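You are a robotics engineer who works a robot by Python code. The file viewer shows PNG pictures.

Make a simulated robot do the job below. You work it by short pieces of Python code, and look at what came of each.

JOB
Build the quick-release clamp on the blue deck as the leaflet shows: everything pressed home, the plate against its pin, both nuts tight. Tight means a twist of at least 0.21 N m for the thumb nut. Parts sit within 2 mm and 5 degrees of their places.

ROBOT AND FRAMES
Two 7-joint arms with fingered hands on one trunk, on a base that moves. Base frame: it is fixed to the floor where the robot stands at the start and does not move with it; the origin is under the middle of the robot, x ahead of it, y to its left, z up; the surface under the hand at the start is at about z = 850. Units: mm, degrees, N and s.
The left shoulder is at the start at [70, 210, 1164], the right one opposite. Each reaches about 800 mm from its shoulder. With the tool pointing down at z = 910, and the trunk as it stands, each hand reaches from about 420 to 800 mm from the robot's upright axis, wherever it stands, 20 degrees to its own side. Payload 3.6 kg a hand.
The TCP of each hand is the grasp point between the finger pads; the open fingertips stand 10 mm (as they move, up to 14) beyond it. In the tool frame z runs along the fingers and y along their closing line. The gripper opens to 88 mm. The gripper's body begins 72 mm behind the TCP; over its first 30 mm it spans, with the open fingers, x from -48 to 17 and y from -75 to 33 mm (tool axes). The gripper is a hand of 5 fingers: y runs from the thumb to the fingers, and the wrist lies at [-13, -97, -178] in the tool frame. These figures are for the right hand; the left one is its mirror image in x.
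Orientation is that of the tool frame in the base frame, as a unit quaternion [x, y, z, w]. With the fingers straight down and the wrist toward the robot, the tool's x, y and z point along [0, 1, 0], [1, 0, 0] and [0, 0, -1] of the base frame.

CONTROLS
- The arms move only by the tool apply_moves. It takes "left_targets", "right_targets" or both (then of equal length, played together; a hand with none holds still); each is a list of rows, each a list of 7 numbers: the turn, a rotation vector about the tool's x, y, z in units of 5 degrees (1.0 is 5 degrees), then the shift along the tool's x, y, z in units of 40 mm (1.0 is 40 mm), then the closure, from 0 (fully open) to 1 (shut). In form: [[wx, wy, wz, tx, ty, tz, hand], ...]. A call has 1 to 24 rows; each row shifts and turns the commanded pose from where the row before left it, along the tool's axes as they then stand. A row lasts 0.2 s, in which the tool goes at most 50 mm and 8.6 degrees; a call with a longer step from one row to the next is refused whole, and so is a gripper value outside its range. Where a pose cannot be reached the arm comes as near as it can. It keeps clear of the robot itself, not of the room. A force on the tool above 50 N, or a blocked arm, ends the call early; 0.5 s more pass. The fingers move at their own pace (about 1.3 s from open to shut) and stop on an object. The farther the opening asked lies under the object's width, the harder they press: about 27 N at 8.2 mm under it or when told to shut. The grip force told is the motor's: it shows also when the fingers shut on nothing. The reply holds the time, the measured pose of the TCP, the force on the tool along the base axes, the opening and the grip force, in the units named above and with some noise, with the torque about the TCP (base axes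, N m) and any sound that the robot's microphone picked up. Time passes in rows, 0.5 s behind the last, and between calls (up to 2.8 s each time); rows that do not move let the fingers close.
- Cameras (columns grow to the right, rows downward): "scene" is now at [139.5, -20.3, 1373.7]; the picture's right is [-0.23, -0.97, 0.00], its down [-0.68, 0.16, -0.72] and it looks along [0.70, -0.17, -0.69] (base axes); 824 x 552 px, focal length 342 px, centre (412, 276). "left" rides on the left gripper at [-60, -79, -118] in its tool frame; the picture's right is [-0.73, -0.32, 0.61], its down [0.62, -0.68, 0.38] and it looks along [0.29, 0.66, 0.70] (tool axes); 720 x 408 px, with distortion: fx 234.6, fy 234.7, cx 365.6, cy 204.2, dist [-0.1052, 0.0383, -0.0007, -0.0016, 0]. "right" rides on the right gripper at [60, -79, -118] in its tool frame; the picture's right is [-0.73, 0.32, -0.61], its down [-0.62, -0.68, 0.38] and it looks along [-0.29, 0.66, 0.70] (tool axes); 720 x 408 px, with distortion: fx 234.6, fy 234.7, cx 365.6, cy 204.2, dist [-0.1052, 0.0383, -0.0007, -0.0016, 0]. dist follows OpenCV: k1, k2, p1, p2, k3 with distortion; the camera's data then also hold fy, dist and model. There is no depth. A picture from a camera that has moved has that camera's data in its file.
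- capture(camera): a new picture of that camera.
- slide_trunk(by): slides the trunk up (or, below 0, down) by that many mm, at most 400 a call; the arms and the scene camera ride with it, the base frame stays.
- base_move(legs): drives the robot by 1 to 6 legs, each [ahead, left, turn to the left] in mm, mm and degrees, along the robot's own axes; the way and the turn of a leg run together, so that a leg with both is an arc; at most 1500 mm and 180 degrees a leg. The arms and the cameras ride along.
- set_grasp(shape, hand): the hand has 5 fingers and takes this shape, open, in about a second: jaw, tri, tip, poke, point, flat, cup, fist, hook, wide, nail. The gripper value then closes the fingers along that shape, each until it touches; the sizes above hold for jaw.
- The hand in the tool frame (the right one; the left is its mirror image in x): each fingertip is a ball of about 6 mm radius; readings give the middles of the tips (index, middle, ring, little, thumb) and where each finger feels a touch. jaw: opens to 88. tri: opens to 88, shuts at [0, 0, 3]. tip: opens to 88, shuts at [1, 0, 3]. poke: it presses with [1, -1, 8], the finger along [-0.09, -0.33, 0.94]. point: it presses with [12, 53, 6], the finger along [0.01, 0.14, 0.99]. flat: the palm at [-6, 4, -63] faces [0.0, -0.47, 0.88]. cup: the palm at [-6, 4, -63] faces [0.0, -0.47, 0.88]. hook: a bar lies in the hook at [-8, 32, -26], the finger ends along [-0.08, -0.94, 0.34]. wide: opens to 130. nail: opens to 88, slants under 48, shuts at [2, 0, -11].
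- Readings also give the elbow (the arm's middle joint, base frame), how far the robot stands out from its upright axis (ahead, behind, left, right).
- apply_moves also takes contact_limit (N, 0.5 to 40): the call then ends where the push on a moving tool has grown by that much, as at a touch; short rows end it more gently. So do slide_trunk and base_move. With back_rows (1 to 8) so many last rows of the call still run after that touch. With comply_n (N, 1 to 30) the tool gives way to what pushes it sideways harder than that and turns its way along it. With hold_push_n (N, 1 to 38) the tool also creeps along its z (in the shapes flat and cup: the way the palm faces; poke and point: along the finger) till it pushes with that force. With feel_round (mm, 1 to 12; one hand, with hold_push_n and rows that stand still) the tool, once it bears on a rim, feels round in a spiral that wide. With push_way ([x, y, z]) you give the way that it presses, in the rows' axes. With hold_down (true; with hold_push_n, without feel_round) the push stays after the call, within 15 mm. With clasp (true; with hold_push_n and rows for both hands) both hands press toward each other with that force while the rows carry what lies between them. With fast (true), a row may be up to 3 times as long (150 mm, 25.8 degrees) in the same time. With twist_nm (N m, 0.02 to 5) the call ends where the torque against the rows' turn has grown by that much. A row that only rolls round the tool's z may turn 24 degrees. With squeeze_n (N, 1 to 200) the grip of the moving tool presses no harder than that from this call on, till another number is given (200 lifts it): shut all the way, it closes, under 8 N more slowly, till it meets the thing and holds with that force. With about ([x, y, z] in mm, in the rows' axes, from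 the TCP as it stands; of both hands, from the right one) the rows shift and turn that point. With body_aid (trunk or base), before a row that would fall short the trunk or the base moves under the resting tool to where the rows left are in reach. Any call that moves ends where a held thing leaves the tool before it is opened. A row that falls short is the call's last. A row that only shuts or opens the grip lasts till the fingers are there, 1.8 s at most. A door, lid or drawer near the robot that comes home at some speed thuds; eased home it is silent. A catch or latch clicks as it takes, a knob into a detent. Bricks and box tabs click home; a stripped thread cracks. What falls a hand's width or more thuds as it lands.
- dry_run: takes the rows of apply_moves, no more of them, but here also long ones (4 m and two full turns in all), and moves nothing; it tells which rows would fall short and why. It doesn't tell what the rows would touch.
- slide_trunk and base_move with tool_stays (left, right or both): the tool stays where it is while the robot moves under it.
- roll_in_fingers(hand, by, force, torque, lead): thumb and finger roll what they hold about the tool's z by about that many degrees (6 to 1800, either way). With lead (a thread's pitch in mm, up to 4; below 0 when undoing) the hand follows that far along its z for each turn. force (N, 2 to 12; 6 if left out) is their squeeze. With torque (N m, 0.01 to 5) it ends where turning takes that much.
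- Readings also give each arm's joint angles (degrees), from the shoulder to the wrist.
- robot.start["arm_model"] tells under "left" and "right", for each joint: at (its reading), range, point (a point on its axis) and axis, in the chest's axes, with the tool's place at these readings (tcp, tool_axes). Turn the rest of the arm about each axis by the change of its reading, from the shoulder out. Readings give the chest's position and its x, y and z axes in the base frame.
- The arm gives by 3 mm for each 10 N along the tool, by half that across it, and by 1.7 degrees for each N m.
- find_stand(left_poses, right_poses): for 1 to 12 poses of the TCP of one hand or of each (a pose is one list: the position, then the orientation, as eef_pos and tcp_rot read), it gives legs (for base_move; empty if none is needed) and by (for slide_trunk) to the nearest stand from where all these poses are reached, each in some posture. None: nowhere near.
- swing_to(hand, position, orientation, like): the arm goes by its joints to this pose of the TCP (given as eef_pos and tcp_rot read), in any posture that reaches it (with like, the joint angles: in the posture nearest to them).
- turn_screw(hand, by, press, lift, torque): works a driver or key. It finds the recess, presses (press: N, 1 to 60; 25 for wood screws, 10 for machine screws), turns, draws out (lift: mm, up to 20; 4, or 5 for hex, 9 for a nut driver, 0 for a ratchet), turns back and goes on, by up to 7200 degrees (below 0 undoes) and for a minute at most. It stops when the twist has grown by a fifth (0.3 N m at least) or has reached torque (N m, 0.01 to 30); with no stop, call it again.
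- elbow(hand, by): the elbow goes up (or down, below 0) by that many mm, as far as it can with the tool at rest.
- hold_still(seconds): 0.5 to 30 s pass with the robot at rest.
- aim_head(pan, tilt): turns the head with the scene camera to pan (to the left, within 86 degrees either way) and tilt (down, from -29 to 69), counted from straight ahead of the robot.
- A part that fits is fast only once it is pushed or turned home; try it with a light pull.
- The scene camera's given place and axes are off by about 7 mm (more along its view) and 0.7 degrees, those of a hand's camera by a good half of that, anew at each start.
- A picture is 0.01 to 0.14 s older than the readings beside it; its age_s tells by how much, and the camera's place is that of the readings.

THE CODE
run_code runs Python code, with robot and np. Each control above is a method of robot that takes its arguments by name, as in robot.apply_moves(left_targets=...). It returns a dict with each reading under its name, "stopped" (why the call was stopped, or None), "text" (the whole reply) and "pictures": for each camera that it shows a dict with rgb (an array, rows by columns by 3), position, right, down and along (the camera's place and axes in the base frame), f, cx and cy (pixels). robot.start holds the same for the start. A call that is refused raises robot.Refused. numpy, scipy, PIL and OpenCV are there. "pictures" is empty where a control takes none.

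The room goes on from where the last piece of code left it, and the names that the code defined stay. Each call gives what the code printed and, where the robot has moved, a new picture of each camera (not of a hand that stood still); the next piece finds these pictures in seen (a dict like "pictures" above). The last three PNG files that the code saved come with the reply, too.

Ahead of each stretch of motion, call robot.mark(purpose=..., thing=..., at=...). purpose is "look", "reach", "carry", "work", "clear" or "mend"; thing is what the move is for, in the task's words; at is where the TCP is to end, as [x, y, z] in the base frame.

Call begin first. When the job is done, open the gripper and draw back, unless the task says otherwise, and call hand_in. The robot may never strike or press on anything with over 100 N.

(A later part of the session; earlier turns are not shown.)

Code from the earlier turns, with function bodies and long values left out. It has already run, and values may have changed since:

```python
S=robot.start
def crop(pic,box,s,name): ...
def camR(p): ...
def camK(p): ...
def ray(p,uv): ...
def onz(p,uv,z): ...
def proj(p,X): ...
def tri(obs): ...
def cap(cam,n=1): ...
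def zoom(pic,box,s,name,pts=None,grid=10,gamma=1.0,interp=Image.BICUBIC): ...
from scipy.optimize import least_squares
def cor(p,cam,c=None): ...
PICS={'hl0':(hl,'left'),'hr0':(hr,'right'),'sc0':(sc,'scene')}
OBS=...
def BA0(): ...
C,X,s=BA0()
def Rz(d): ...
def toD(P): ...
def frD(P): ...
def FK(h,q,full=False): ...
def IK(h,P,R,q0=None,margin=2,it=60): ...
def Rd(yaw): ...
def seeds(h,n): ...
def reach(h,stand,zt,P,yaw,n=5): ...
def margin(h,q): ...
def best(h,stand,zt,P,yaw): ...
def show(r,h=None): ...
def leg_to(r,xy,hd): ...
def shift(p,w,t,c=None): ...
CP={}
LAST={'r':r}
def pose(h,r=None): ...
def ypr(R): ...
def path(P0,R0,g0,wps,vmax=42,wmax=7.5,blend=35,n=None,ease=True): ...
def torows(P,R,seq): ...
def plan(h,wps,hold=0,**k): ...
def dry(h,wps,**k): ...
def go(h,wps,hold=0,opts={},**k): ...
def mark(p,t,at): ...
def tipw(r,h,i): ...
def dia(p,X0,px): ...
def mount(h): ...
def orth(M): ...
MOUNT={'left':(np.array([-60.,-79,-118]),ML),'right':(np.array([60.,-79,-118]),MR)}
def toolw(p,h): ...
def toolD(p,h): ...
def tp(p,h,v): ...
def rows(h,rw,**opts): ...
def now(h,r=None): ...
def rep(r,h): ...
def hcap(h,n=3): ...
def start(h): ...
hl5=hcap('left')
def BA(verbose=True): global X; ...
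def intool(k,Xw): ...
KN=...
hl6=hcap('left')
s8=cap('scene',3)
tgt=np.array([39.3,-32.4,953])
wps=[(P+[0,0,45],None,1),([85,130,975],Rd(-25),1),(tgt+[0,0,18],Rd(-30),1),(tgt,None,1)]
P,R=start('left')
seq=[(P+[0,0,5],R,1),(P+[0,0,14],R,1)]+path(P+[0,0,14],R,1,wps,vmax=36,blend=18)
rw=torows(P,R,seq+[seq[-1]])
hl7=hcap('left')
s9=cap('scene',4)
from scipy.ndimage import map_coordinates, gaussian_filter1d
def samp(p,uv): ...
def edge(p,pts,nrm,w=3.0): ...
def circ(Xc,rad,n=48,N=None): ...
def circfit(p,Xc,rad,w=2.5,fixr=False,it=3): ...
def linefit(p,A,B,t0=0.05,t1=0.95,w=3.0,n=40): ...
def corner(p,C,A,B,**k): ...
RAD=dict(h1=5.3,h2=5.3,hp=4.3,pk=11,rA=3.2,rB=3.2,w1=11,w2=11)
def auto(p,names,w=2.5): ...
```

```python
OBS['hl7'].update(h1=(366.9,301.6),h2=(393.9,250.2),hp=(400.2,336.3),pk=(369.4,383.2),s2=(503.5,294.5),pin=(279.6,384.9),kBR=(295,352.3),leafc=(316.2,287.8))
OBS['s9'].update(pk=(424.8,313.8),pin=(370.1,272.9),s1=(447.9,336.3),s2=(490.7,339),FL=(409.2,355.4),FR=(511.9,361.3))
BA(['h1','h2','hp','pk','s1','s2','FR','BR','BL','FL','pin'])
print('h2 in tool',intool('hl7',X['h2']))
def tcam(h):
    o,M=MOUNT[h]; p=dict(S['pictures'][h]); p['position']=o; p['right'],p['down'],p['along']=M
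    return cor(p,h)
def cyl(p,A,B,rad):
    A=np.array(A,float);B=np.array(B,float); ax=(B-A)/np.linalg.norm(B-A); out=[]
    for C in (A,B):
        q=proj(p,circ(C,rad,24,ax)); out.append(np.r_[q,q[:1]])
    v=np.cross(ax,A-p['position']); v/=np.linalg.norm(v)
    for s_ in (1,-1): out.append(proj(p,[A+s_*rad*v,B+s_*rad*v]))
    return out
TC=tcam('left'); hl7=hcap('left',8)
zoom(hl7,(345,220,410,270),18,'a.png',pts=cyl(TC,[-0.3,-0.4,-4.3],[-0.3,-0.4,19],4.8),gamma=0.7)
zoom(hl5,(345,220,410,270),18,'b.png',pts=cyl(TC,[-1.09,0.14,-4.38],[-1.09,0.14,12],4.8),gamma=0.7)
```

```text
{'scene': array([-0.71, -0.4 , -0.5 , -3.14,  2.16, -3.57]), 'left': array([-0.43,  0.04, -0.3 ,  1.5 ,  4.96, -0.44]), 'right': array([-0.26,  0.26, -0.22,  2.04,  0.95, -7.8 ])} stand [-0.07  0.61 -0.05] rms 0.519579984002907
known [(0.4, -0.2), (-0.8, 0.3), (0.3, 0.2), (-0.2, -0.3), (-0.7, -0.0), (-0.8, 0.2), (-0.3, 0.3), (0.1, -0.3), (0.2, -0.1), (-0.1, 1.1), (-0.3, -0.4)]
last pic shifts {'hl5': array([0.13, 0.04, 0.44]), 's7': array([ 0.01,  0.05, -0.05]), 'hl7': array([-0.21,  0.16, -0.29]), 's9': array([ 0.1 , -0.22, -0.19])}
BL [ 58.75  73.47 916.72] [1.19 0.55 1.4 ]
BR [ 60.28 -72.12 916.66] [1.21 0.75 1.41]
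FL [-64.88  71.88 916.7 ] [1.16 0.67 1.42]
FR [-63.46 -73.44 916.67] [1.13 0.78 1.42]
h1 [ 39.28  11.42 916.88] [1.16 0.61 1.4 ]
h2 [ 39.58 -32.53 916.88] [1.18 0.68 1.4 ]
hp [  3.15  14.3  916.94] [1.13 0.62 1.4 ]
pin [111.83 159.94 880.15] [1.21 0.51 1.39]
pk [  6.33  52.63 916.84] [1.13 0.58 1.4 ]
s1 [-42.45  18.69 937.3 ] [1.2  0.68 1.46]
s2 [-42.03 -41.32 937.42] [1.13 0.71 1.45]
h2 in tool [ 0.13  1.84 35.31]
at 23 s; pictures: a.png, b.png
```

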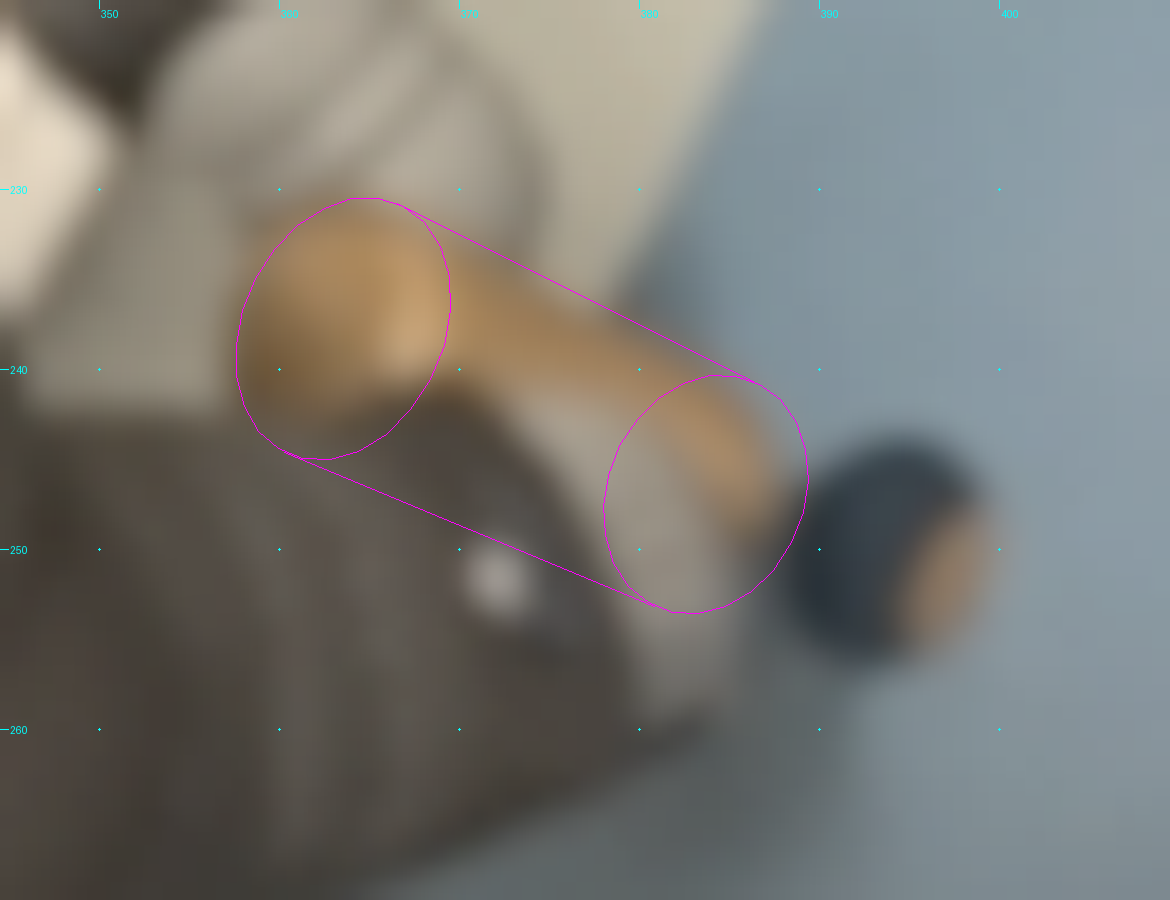

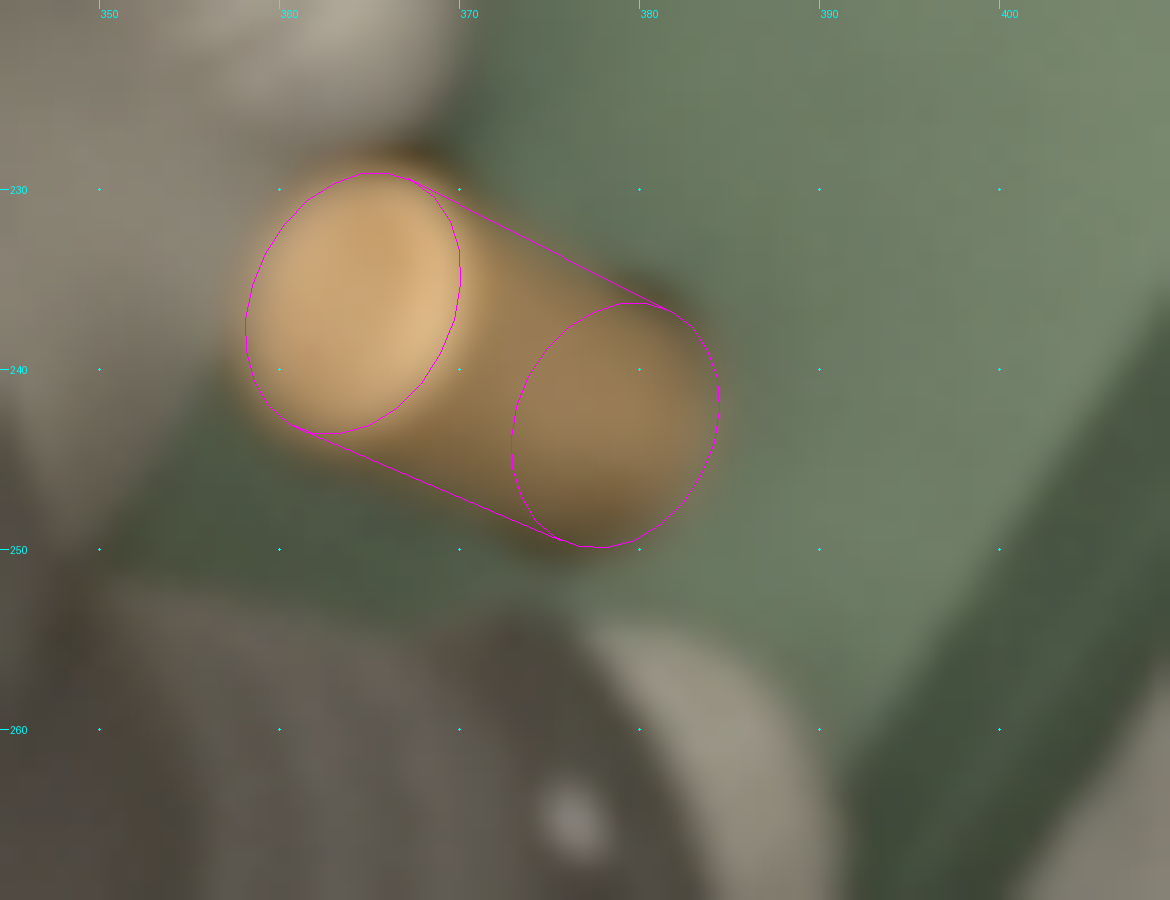

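```python
def tr(x=0,y=0,z=0,g=1,w=(0,0,0)): return [w[0]/5,w[1]/5,w[2]/5,x/40,y/40,z/40,g]
mark('work','dowel',[39.6,-32.5,926])
r=rows('left',[tr(.3,1.5,4.5),tr(0,.8,4.5),tr(z=4.5),tr(z=3),tr(z=2.5),tr(z=2.5),tr(z=2.5),tr(z=2)],contact_limit=4)
h=hcap('left')
zoom(h,(340,210,420,280),12,'a.png',gamma=0.7)
```

```text
[left] t=25.5 P [ 40.54 -33.   930.33] ypr [-30.01  -0.05   0.02] (± [ 0.15 -0.3   0.17] ) F [-0.81 -1.73  1.9 ] T [-0.01  0.01 -0.04] gap 8.0 gf 5.6 q [ 100   30 -111  122   49  -67   90] tips [-1.2, 4.5, 2.8] [-1.0, -5.2, 1.2]
STOPPED: stopped in row 8 (left hand): the force on the tool changed by as much as was asked; the commanded pose now lies on the row's line, as far along as the tool got
   left_touch : [[0.9, 2.6, 6.4], None, None, None, [1.4, -3.6, 5.4]]
   left joints allow a turn about the tool's z of : [50.0, -120.0]
at 26 s; pictures: scene, left, a.png
```

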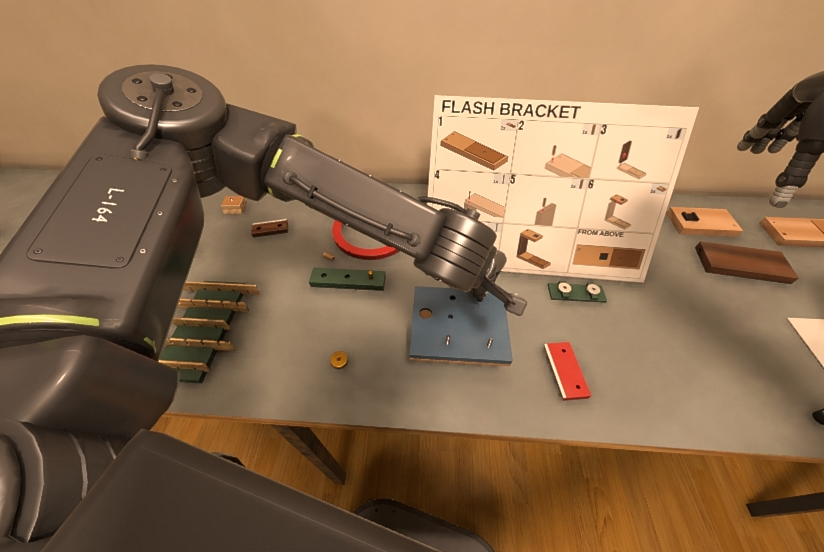

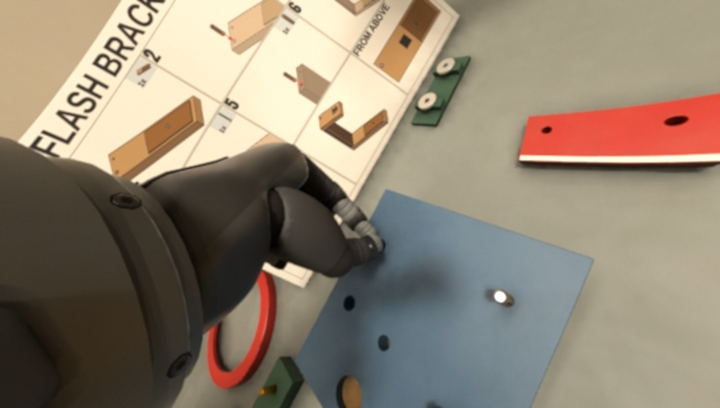

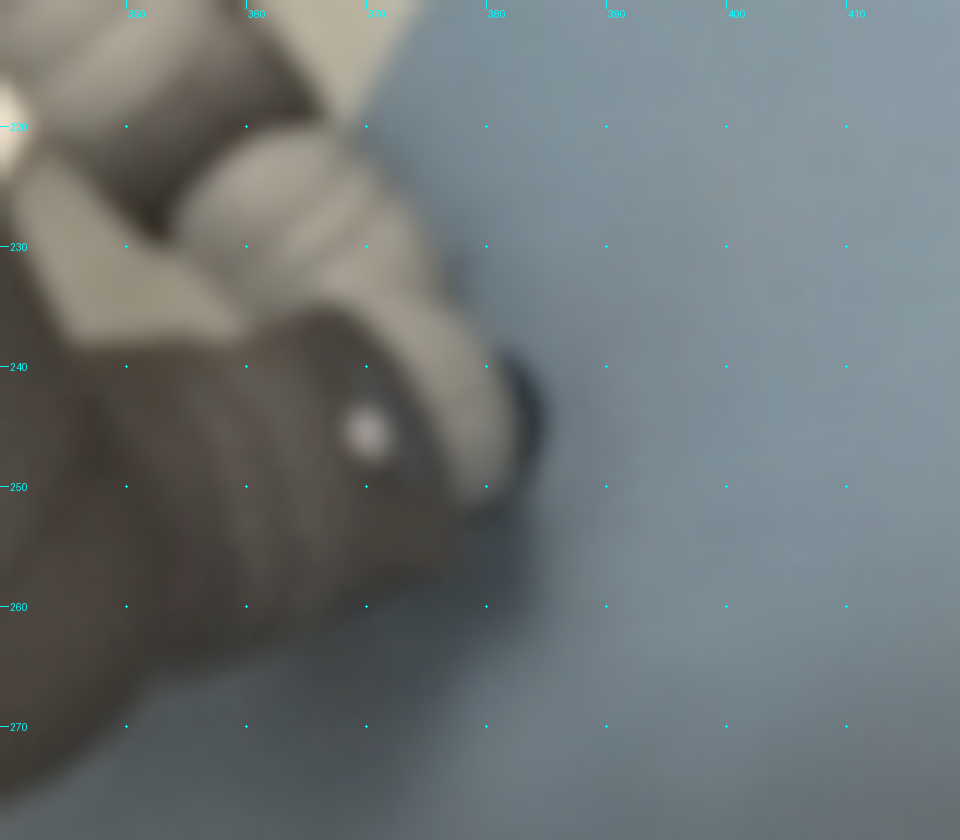

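```python
print(r['text'])
s=cap('scene',8); hr=cap('right',6); h=hcap('left',6)
zoom(s,(450,270,510,320),18,'a.png',gamma=0.6)
zoom(hr,(0,150,140,290),8,'b.png',gamma=0.7)
zoom(h,(330,205,410,290),12,'c.png',gamma=0.5,pts=[proj(cor(h,'left'),circ(X['h2'],5.3))])
```

```text
time_s: 25.5
left_eef_pos: [850.7, 17.6, 930.5]
left_tcp_rot: [0.945, 0.326, 0.0, 0.001]
left_force: [-1.4, -1.3, 1.9]
left_torque: [-0.01, 0.01, -0.04]
left_finger_gap: 8.0
left_grasp_force: 5.6
left_shape: tip
left_fingertips: [[-1.2, 4.5, 2.8], [7.3, -3.1, -47.4], [20.6, -3.6, -53.3], [30.5, -5.0, -58.5], [-1.0, -5.2, 1.2]]
left_touch: [[0.9, 2.6, 6.4], -, -, -, [1.4, -3.6, 5.4]]
left_joint angles: [99.5, 30.2, -110.9, 122.4, 48.9, -66.9, 89.6]
left_elbow: [942.9, 339.9, 1198.8]
right_eef_pos: [759.7, -213.4, 1166.7]
right_tcp_rot: [0.892, 0.452, 0.0, -0.001]
right_force: [0.1, 0.8, -0.2]
right_torque: [-0.03, -0.06, 0.01]
right_finger_gap: 87.7
right_grasp_force: 0.0
right_shape: jaw
right_fingertips: [[5.0, 48.7, 1.7], [-8.7, 50.3, 3.0], [-23.4, 50.2, 0.0], [-35.5, 48.2, -15.6], [0.1, -49.8, 1.6]]
right_joint angles: [122.0, 53.8, -96.3, 107.1, 84.0, -81.0, 54.0]
right_elbow: [402.2, -231.9, 1272.0]
left joints allow a turn about the tool's z of: [50.0, -120.0]
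trunk travel left (down, up): [-700.0, 240.0]
robot x, y, heading: [464.0, 272.6, -36.3]
stands out: [592.0, 267.0, 409.0, 510.0]
chest position: [462.8, 268.9, 1163.6]
chest axes: [[0.8071, -0.5905, -0.0026], [0.5905, 0.8071, 0.0009], [0.0016, -0.0023, 1.0]]
head pan, tilt: [18.0, 50.0]
stopped in row 8 (left hand): the force on the tool changed by as much as was asked; the commanded pose now lies on the row's line, as far along as the tool got
at 26 s; pictures: a.png, b.png, c.png
```

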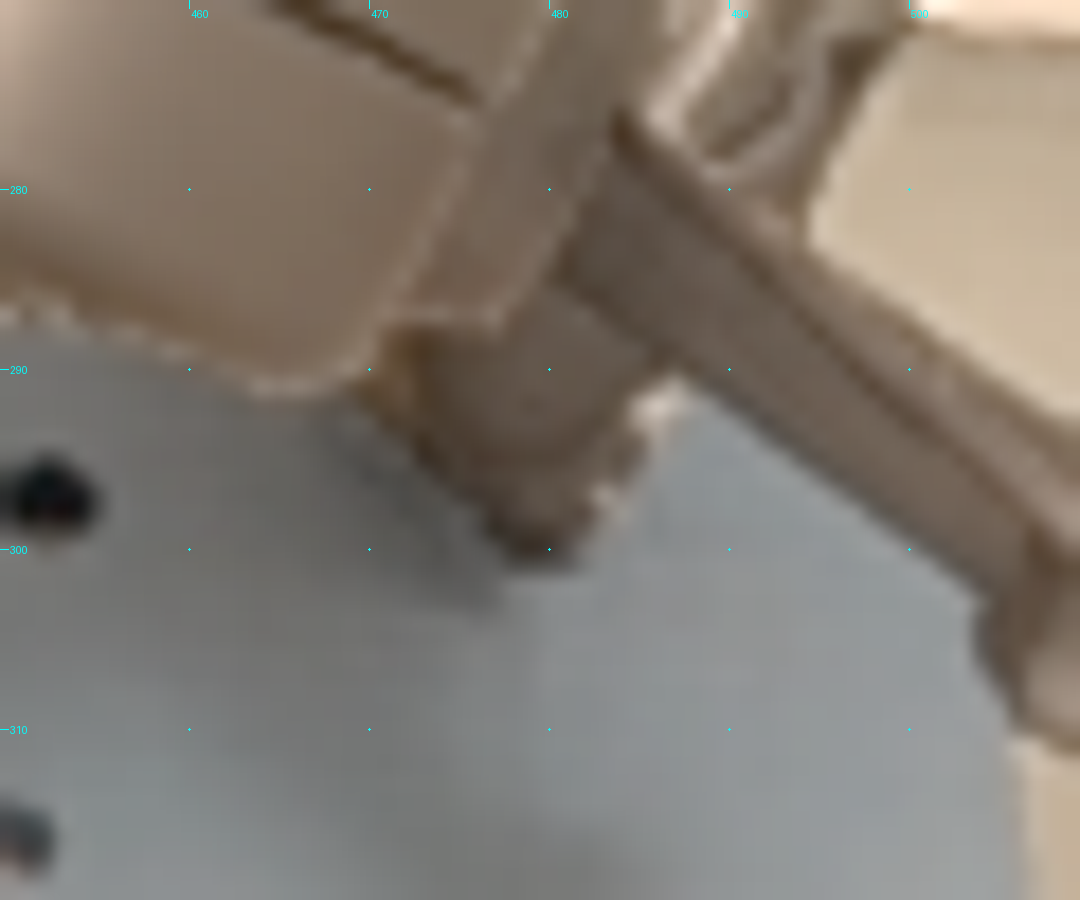

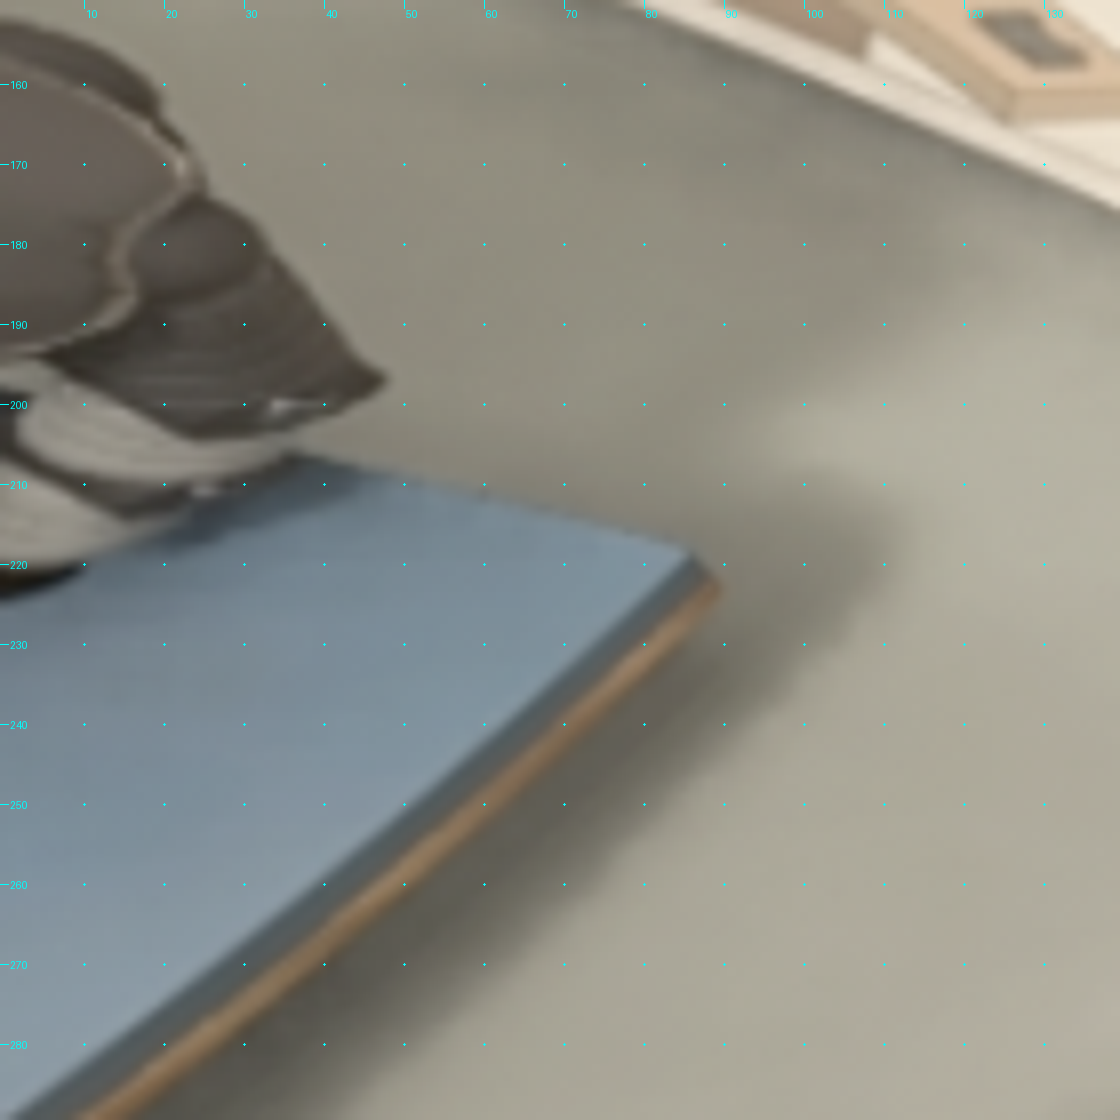

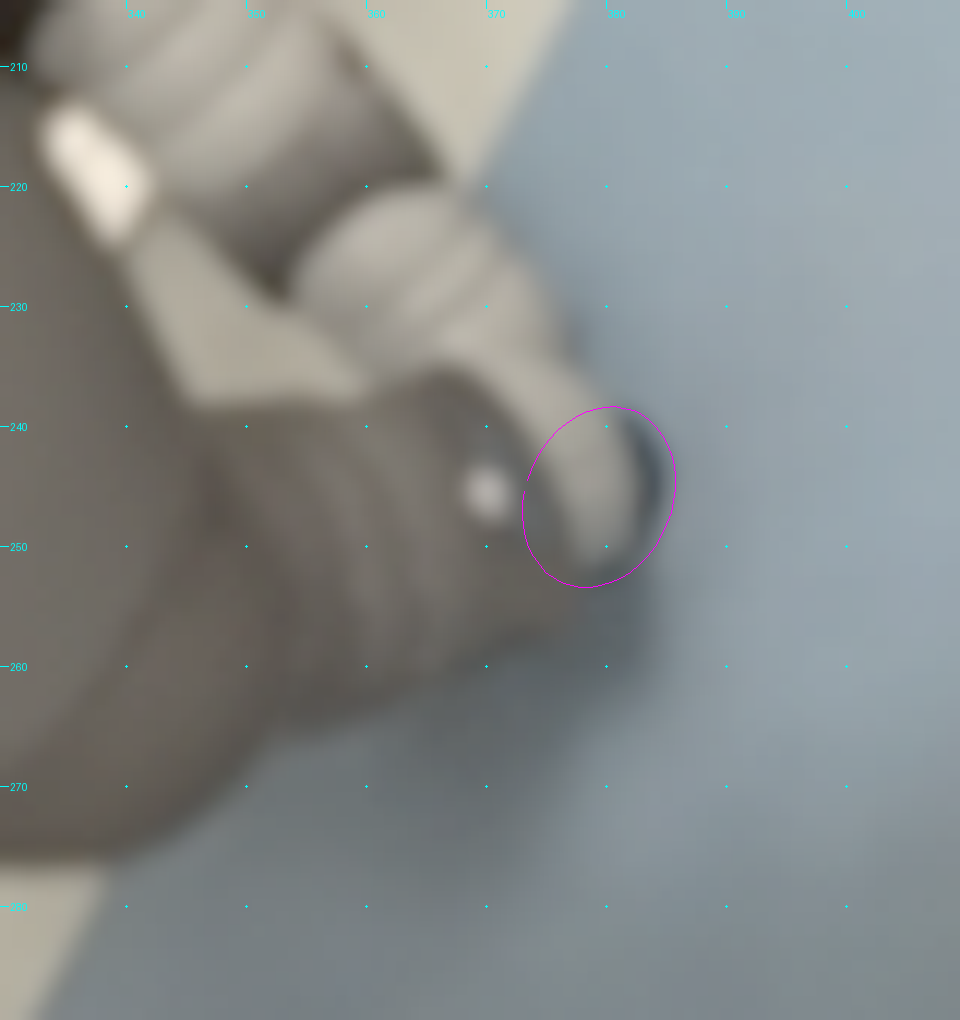

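```python
P,R=now('left')
mark('mend','dowel',P+[0,0,24])
r=rows('left',[tr(z=-0.7),tr(z=-0.8),tr(z=-1.5),tr(z=-4),tr(z=-9,g=0.85),tr(z=-8,g=0.72),tr(g=0.72)])
hl8=hcap('left',5); s10=cap('scene',5)
zoom(hl8,(340,210,430,300),11,'a.png',gamma=0.7)
zoom(s10,(445,270,505,320),16,'b.png',gamma=0.7)
```

```text
[left] t=27.5 P [ 40.62 -32.81 953.39] ypr [-29.92  -0.02  -0.04] (± [-0.   -0.85  0.81] ) F [-0.43  0.8  -0.1 ] T [-0.01 -0.03 -0.01] gap 24.3 gf 0.1 q [ 102   31 -109  123   53  -68   88] tips [0.3, 19.0, 3.6] [0.3, -19.1, 2.6]
   left joints allow a turn about the tool's z of : [150.0, -110.0]
at 28 s; pictures: scene, left, a.png, b.png
```

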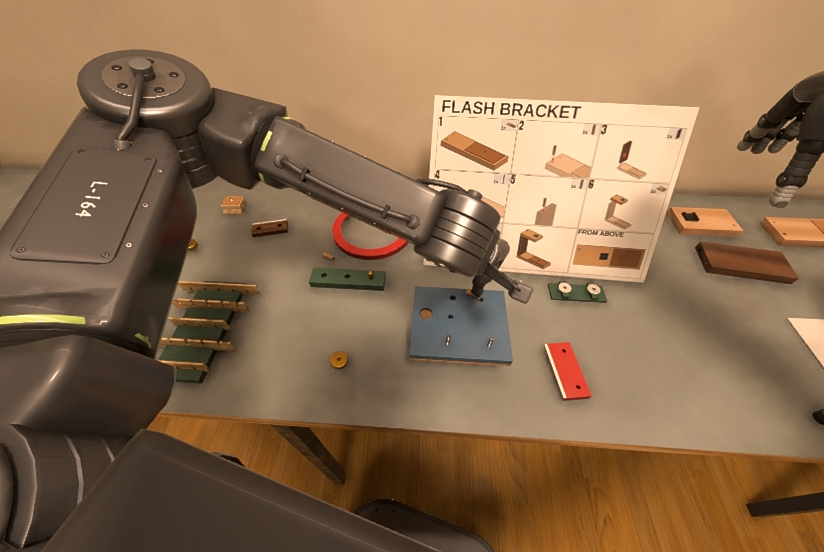

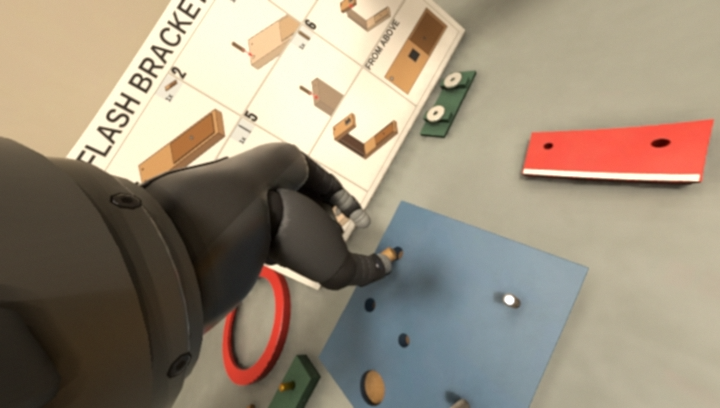

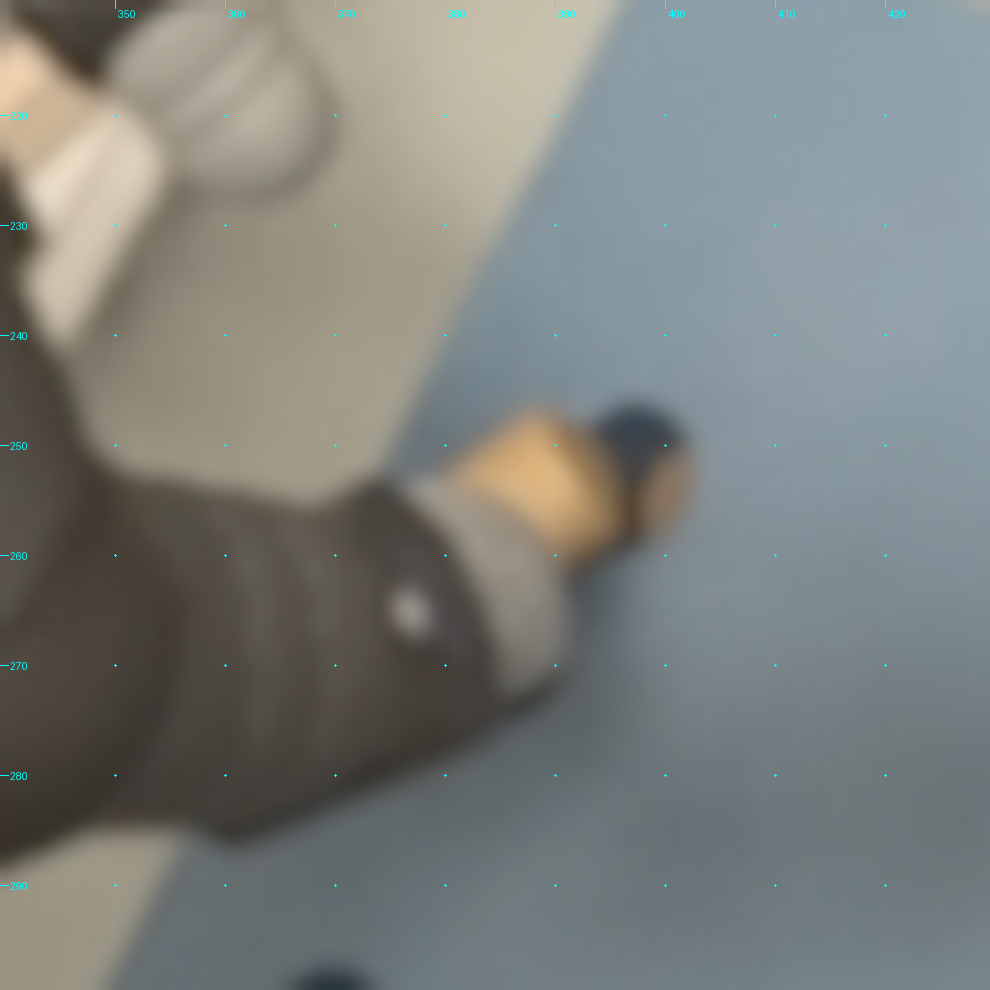

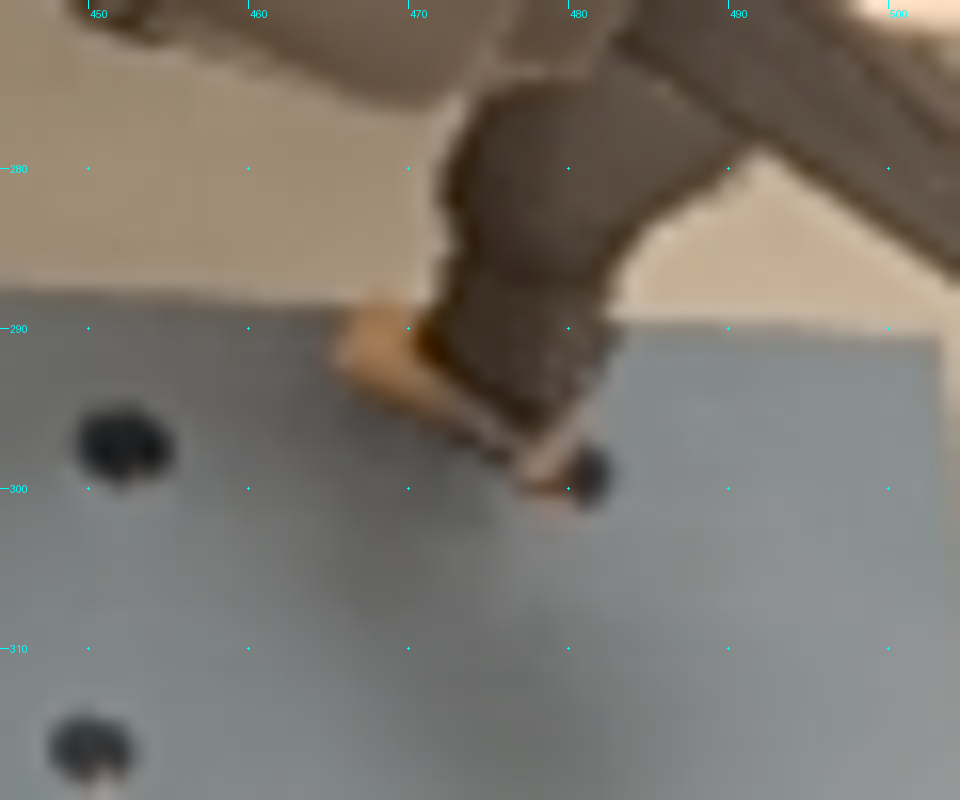

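```python
PICS.update({'hl8':(hl8,'left'),'s10':(s10,'scene')})
OBS['hl8']=auto(cor(hl8,'left'),['h1','rA','rB','w1','w2','BR','FR','BL'],3)
OBS['s10']=auto(cor(s10,'scene'),['h1','rA','rB','w1','w2','BR','BL'],2)
BA(['h1','h2'])
A2=onz(CP['hl8'],(391.5,253.4),921.8); B2=onz(CP['s10'],(466.8,290.6),921.8)
A1=onz(CP['s10'],(333.1,258.7),855.3); B1=onz(CP['s10'],(323.6,254.2),855.3)
print(toD(A2),toD(B2),np.linalg.norm(A2-B2),toD(A1),toD(B1),np.linalg.norm(A1-B1))
zoom(s10,(455,280,490,310),20,'a.png',gamma=0.7,pts=cyl(CP['s10'],A2,B2,4.8))
zoom(s10,(312,243,347,273),20,'b.png',gamma=0.7,pts=cyl(CP['s10'],A1,B1,4.8))
zoom(hl8,(365,235,415,275),16,'c.png',gamma=0.7,pts=cyl(CP['hl8'],A2,B2,4.8))
STD=(lambda p:(p[0],p[1],-36.2+21.9))(toD([463,269,0])); print(STD)
def solve(h,P,R,zt=0,n=4,stand=None,margins=(25,15,8,3)):
    a0,b0,hd=stand or STD
    Pc=Rz(-hd)@(np.array(P,float)-[a0,b0,1164+zt]); Rc=Rz(-hd)@R
    w=Pc+Rc@np.array([13 if h=='left' else -13,-97,-178]); sh=np.array([66.8,210.3 if h=='left' else -210.3,0]); d=np.linalg.norm(w-sh)
    if d>600: return -1,None,d
    sd_=[np.array(LAST['r'][h+'_joint angles'])]+seeds(h,n)
    for mg in margins:
        for q0 in sd_:
            q,e=IK(h,Pc,Rc,q0,margin=mg,it=40)
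            if e<3e-3 and abs(q[2])<147 and q[2]<20: return mg,q,d
    return -1,None,d
def leanR(e,al,sgn):
    e=np.array(e,float); e/=np.linalg.norm(e); dn=np.array([0,0,-1.]); a=np.radians(al)
    z=np.cos(a)*dn+np.sin(a)*e; x=sgn*(np.cos(a)*e-np.sin(a)*dn); return np.c_[x,np.cross(z,x),z]
for nm,A,B in (('deck',toD(A2),toD(B2)),('table',toD(A1),toD(B1))):
  for h in ('left','right'):
    for e,G in ((B-A,A),(A-B,B)):
      for sgn in (1,-1):
        R=leanR(e,45,sgn); kind='cam' if (sgn==1)==(h=='left') else 'curl'
        if R[0,1]<0: continue
        print(nm,h,kind,'grip',G.round(),[(zt,solve(h,G,R,zt,1)[0]) for zt in (0,120,230)])
```

```text
h1 [369.35 304.53] pred [369.34 305.02] r 4.93 e 0.00
rA [547.75 145.63] pred [547.86 146.15] r 3.01 e 0.09
rB [659.89 142.66] pred [660.16 143.52] r 3.28 e 0.09
w1 [434.94 112.87] pred [435.23 113.2 ] r 11.42 e 0.10
w2 [452.    79.48] pred [452.21  79.6 ] r 11.40 e 0.12
BR [400.84 199.8 ] pred [400.61 200.23]
FR [587.83 266.31] pred [587.65 267.65]
BL [317.81 357.17] pred [317.74 357.31]
h1 [452.26 297.44] pred [452.18 297.43] r 4.68 e 0.08
rA [563.47 350.33] pred [563.49 350.35] r 3.07 e 0.01
rB [577.75 386.58] pred [577.68 386.68] r 3.11 e 0.08
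w1 [564.47 287.14] pred [564.6  287.16] r 11.29 e 0.11
w2 [593.37 288.62] pred [593.42 288.57] r 11.37 e 0.10
BR [503.45 290.34] pred [503.43 290.21]
BL [414.56 285.84] pred [414.56 285.6 ]
{'scene': array([-0.71, -0.39, -0.51, -3.11,  2.16, -3.85]), 'left': array([-0.41,  0.05, -0.31,  1.48,  5.01, -0.5 ]), 'right': array([-0.26,  0.27, -0.23,  2.2 ,  0.99, -7.85])} stand [-0.21  0.36 -0.03] rms 0.5043979463690675
hl0 {'BR': array([0.6, 0.8])}
known [(0.4, -0.2), (-0.8, 0.2), (0.3, 0.2), (-0.2, -0.3), (-0.7, -0.0), (-0.8, 0.1), (-0.3, 0.3), (0.1, -0.3), (0.2, -0.1), (-0.1, 1.1), (-0.3, -0.4)]
last pic shifts {'hl7': array([-0.18, -0.04, -0.24]), 's9': array([ 0.11, -0.26, -0.23]), 'hl8': array([-0.04,  0.31, -0.1 ]), 's10': array([-0.04,  0.08,  0.14])}
h1 [ 39.32  11.28 916.91] [1.15 0.54 1.37]
h2 [ 39.62 -32.68 916.89] [1.15 0.62 1.38]
[ 40.16 -30.71 921.8 ] [ 51.27 -11.78 921.8 ] 21.94748082713462 [161.61 244.42 855.3 ] [172.27 266.37 855.3 ] 24.40626885383092
(np.float64(-412.8005878219422), np.float64(55.34374913876943), -14.300000000000004)
deck left cam grip [ 40. -31. 922.] [(0, 3), (120, 3), (230, 8)]
deck left curl grip [ 51. -12. 922.] [(0, 25), (120, 25), (230, 25)]
deck right curl grip [ 40. -31. 922.] [(0, 15), (120, 25), (230, 25)]
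deck right cam grip [ 51. -12. 922.] [(0, -1), (120, -1), (230, -1)]
table left cam grip [162. 244. 855.] [(0, 8), (120, 25), (230, 25)]
table left curl grip [172. 266. 855.] [(0, 25), (120, 25), (230, -1)]
table right curl grip [162. 244. 855.] [(0, -1), (120, -1), (230, -1)]
table right cam grip [172. 266. 855.] [(0, -1), (120, -1), (230, -1)]
at 28 s; pictures: a.png, b.png, c.png
```

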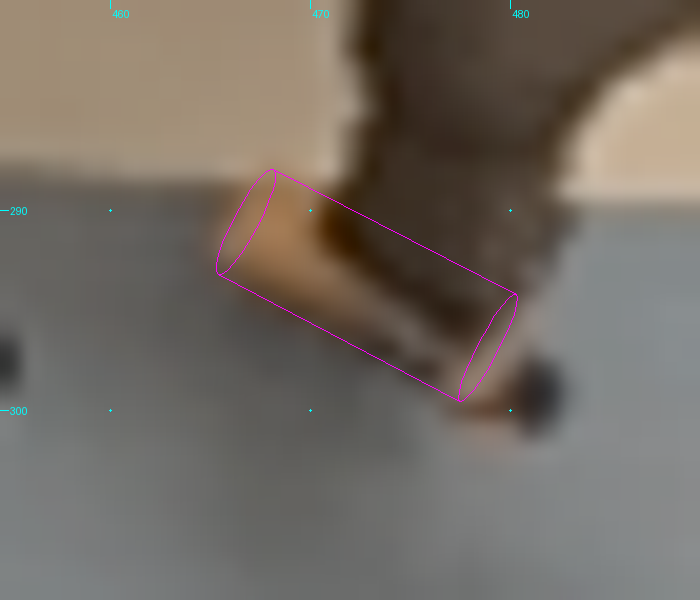

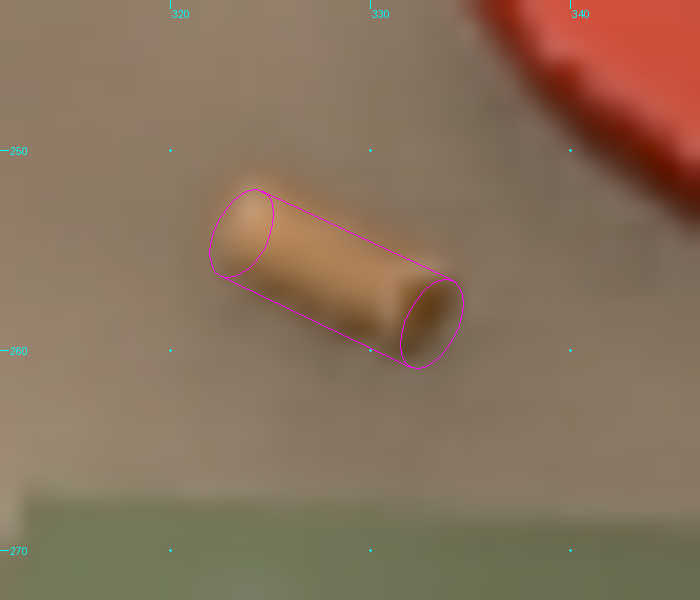

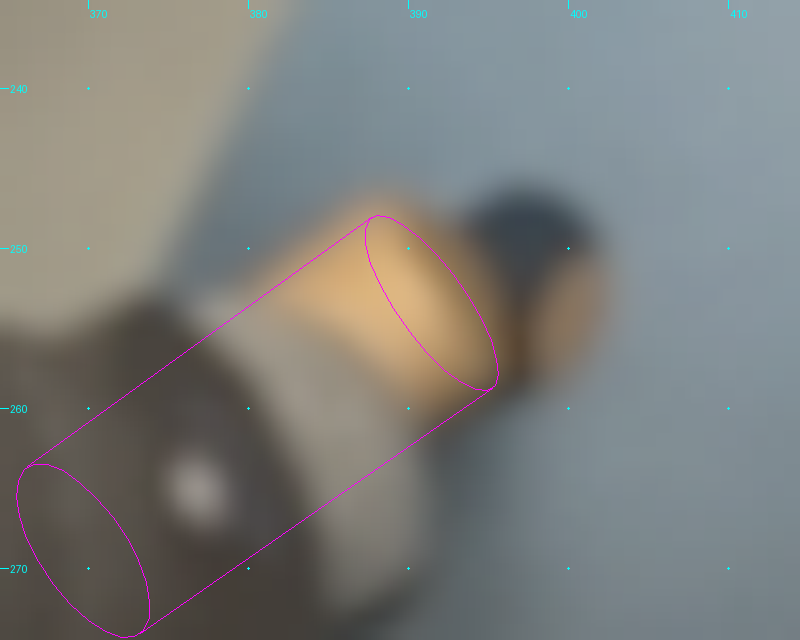

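```python
A2=np.array([39.8,-31.6,921.8]); B2=np.array([51.5,-11.4,921.8]); e2=(A2-B2)/np.linalg.norm(A2-B2)
G2=B2+8.5*e2; R2=leanR(e2,45,-1); BALL=np.array([-0.2,-0.4,3.0])
tgt=G2-R2@BALL+[0,0,13]
print(ypr(R2),tgt)
mark('mend','dowel',tgt)
dry('left',[(tgt+[0,0,8],R2,0.76),(tgt,R2,0.78)])
r=go('left',[(tgt+[0,0,8],R2,0.76),(tgt,R2,0.78)],hold=1)
hl9=hcap('left',5); s11=cap('scene',5)
zoom(hl9,(330,190,440,300),9,'a.png',gamma=0.7,pts=cyl(cor(hl9,'left'),frD(A2),frD(B2),4.8))
zoom(s11,(430,255,505,320),14,'b.png',gamma=0.7,pts=cyl(cor(s11,'scene'),frD(A2),frD(B2),4.8))
```

```text
[-30.08   0.   -45.  ] [ 48.72 -17.   936.78]
8 rows
every row is in reach
left fingertips at the last pose, as now bent (base frame): [[874.0, 12.0, 934.0], [889.0, 52.0, 960.0], [898.0, 63.0, 955.0], [907.0, 70.0, 953.0], [851.0, 42.0, 935.0]]
[left] t=30.4 P [ 49.18 -17.75 935.98] ypr [-30.21   0.05 -45.16] (± [-0.07  0.23  0.42] ) F [ 0.06  0.13 -0.1 ] T [-0.02 -0.01  0.02] gap 19.4 gf 0.1 q [  85   54 -106  118   60  -19   80] tips [0.1, 14.2, 3.3] [0.2, -16.5, 2.7]
   left joints allow a turn about the tool's z of : [110.0, -150.0]
at 30 s; pictures: scene, left, a.png, b.png
```

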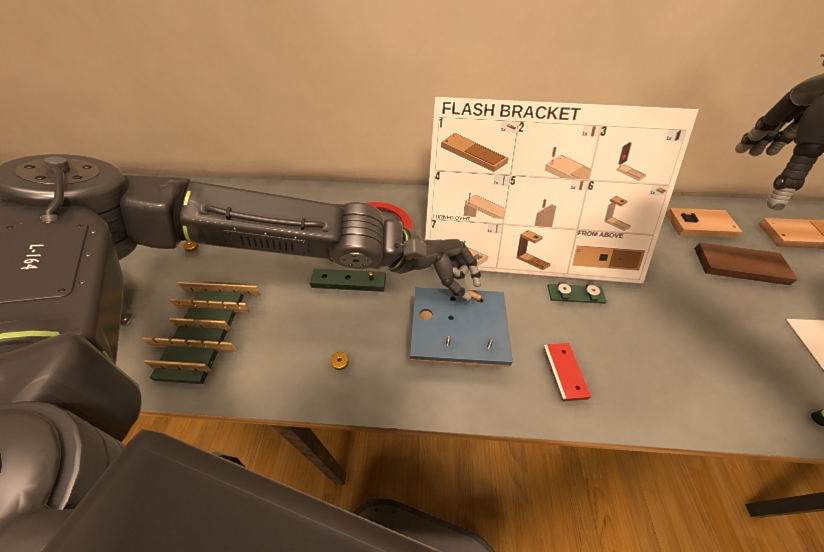

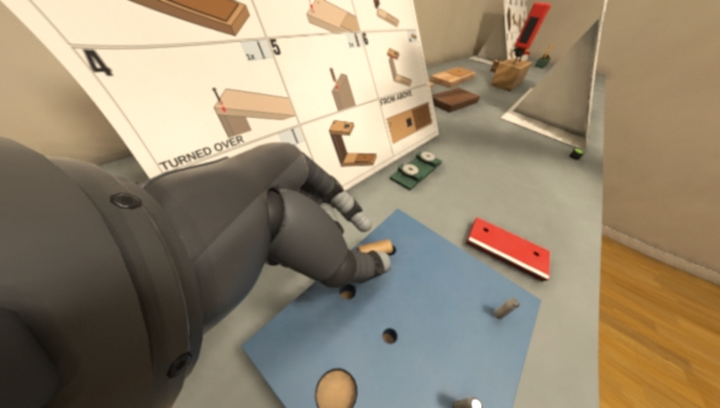

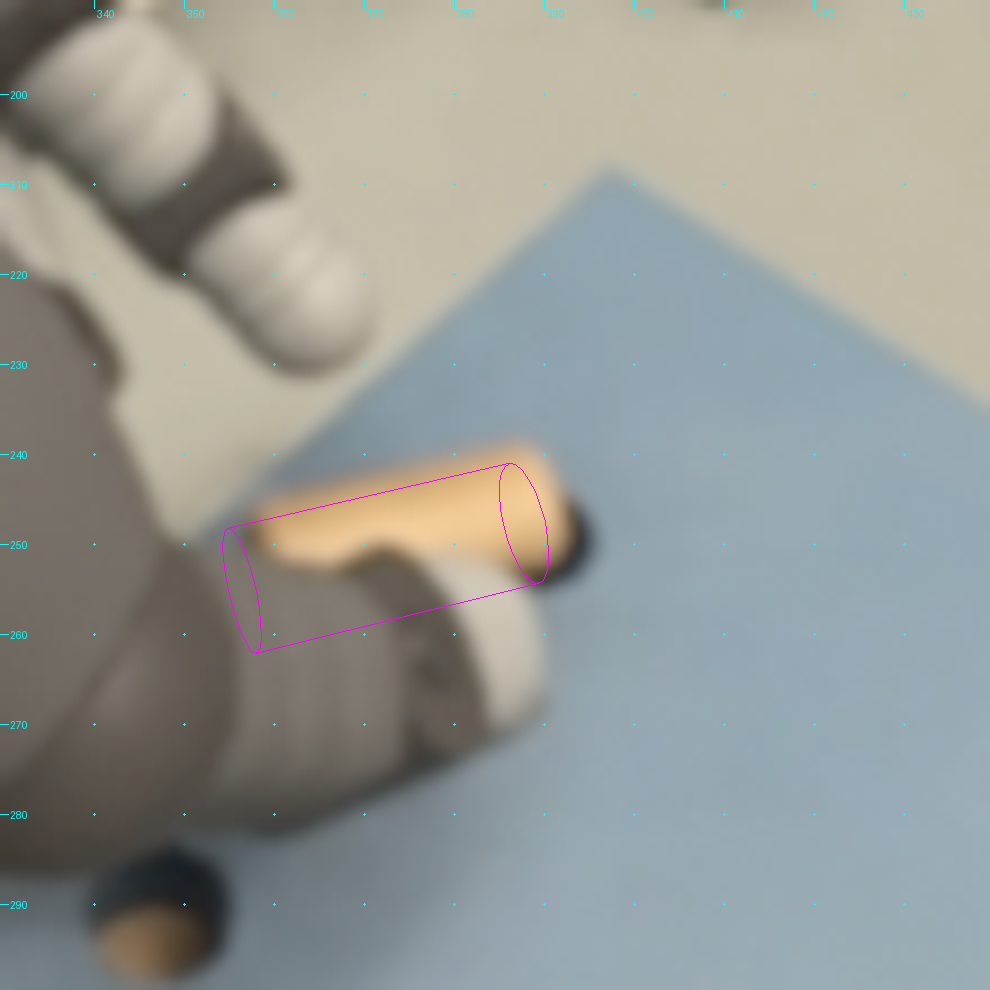

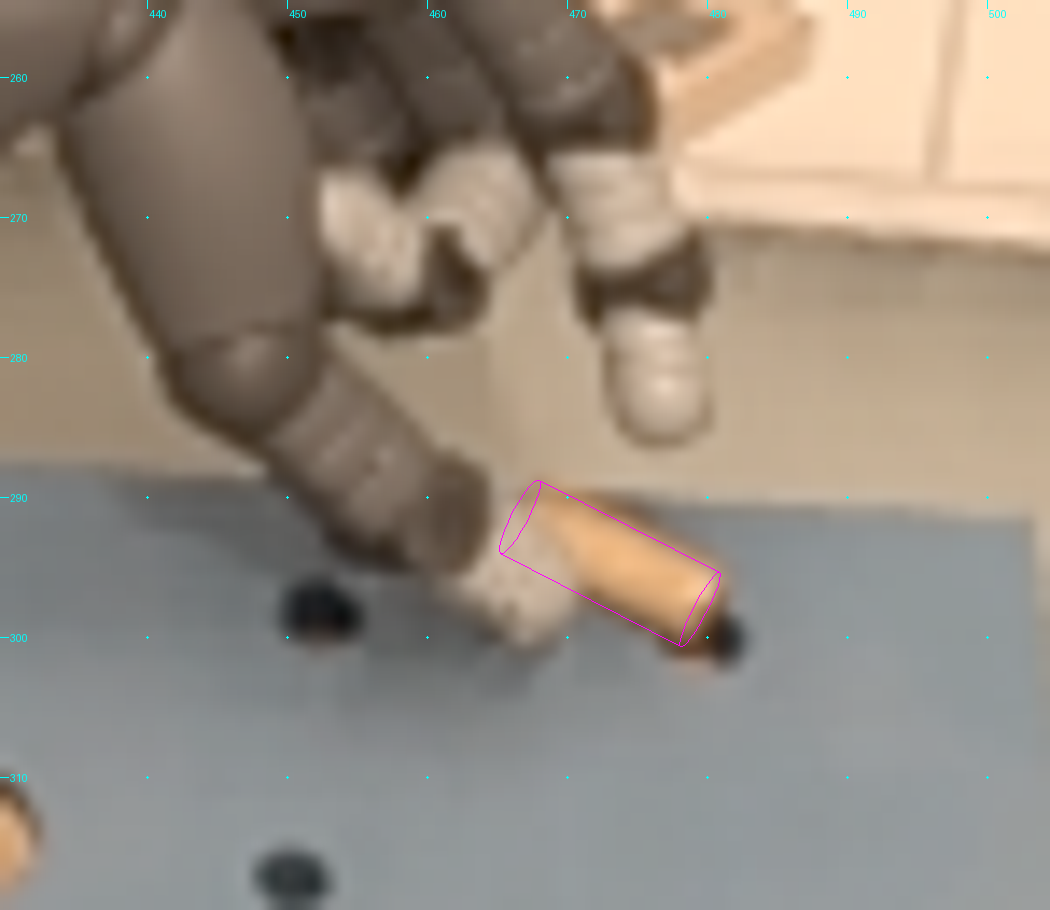

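```python
PICS.update({'hl9':(hl9,'left'),'s11':(s11,'scene')})
OBS['hl9']=auto(cor(hl9,'left'),['hp','rA','w1','w2','BR','FR','BL'],4.5)
OBS['s11']=auto(cor(s11,'scene'),['h1','rA','rB','w1','w2','BR'],2)
KN+=[('hl9','hl9',[0.1,14.2,3.3],(363.6,223.6),0.6),('s11','hl9',[0.1,14.2,3.3],(476.7,282.7),0.5),('s11','hl9',[0.2,-16.5,2.7],(466.7,296.7),0.8),('hl8','hl8',[0.3,19,3.6],(361.8,220.3),0.6)]
BA(['h1','h2','hp','s1','s2','BR'])
zoom(hl9,(230,195,560,408),4,'a.png',gamma=0.7,pts=cyl(CP['hl9'],frD(A2),frD(B2),4.8)+[proj(CP['hl9'],circ(X[n],r_)) for n,r_ in (('h1',5.2),('h2',5.2),('hp',4.2),('pk',10.7),('s1',3),('s2',3))])
```

```text
hp [389.42 335.55] pred [388.19 337.99] r 4.16 e 0.06
rA [485.44 229.44] pred [485.29 230.62] r 2.83 e 0.09
w1 [409.84 168.79] pred [409.91 169.57] r 11.78 e 0.22
w2 [427.24 156.01] pred [427.19 156.34] r 11.37 e 0.23
BR [397.36 207.89] pred [396.32 209.07]
FR [540.9  299.76] pred [540.44 301.35]
numpy/_core/fromnumeric.py:3860: RuntimeWarning: Mean of empty slice.
  return _methods._mean(a, axis=axis, dtype=dtype,
numpy/_core/_methods.py:144: RuntimeWarning: invalid value encountered in scalar divide
  ret = ret.dtype.type(ret / rcount)
Traceback (most recent call last):
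  File "code37", line 3, in <module>
    OBS['hl9']=auto(cor(hl9,'left'),['hp','rA','w1','w2','BR','FR','BL'],4.5)
               ~~~~^^^^^^^^^^^^^^^^^^^^^^^^^^^^^^^^^^^^^^^^^^^^^^^^^^^^^^^^^^
  File "code30", line 45, in auto
    uv=corner(p,X[n],X[A],X[B],w=w); o[n]=tuple(uv); print(n,uv,'pred',proj(p,X[n])[0])
  File "code30", line 35, in corner
    n1=linefit(p,C,A,**k); n2=linefit(p,C,B,**k); d=np.cross(n1,n2); d*=np.sign(d@p['along'])
  File "code30", line 30, in linefit
    so=least_squares(lambda x:(x[0]+x[1]*ts-s)[ok],[np.median(s[ok]),0],loss='cauchy',f_scale=0.2)
ValueError: Initial guess is outside of provided bounds
at 30 s; pictures: none, as the robot has not moved
```

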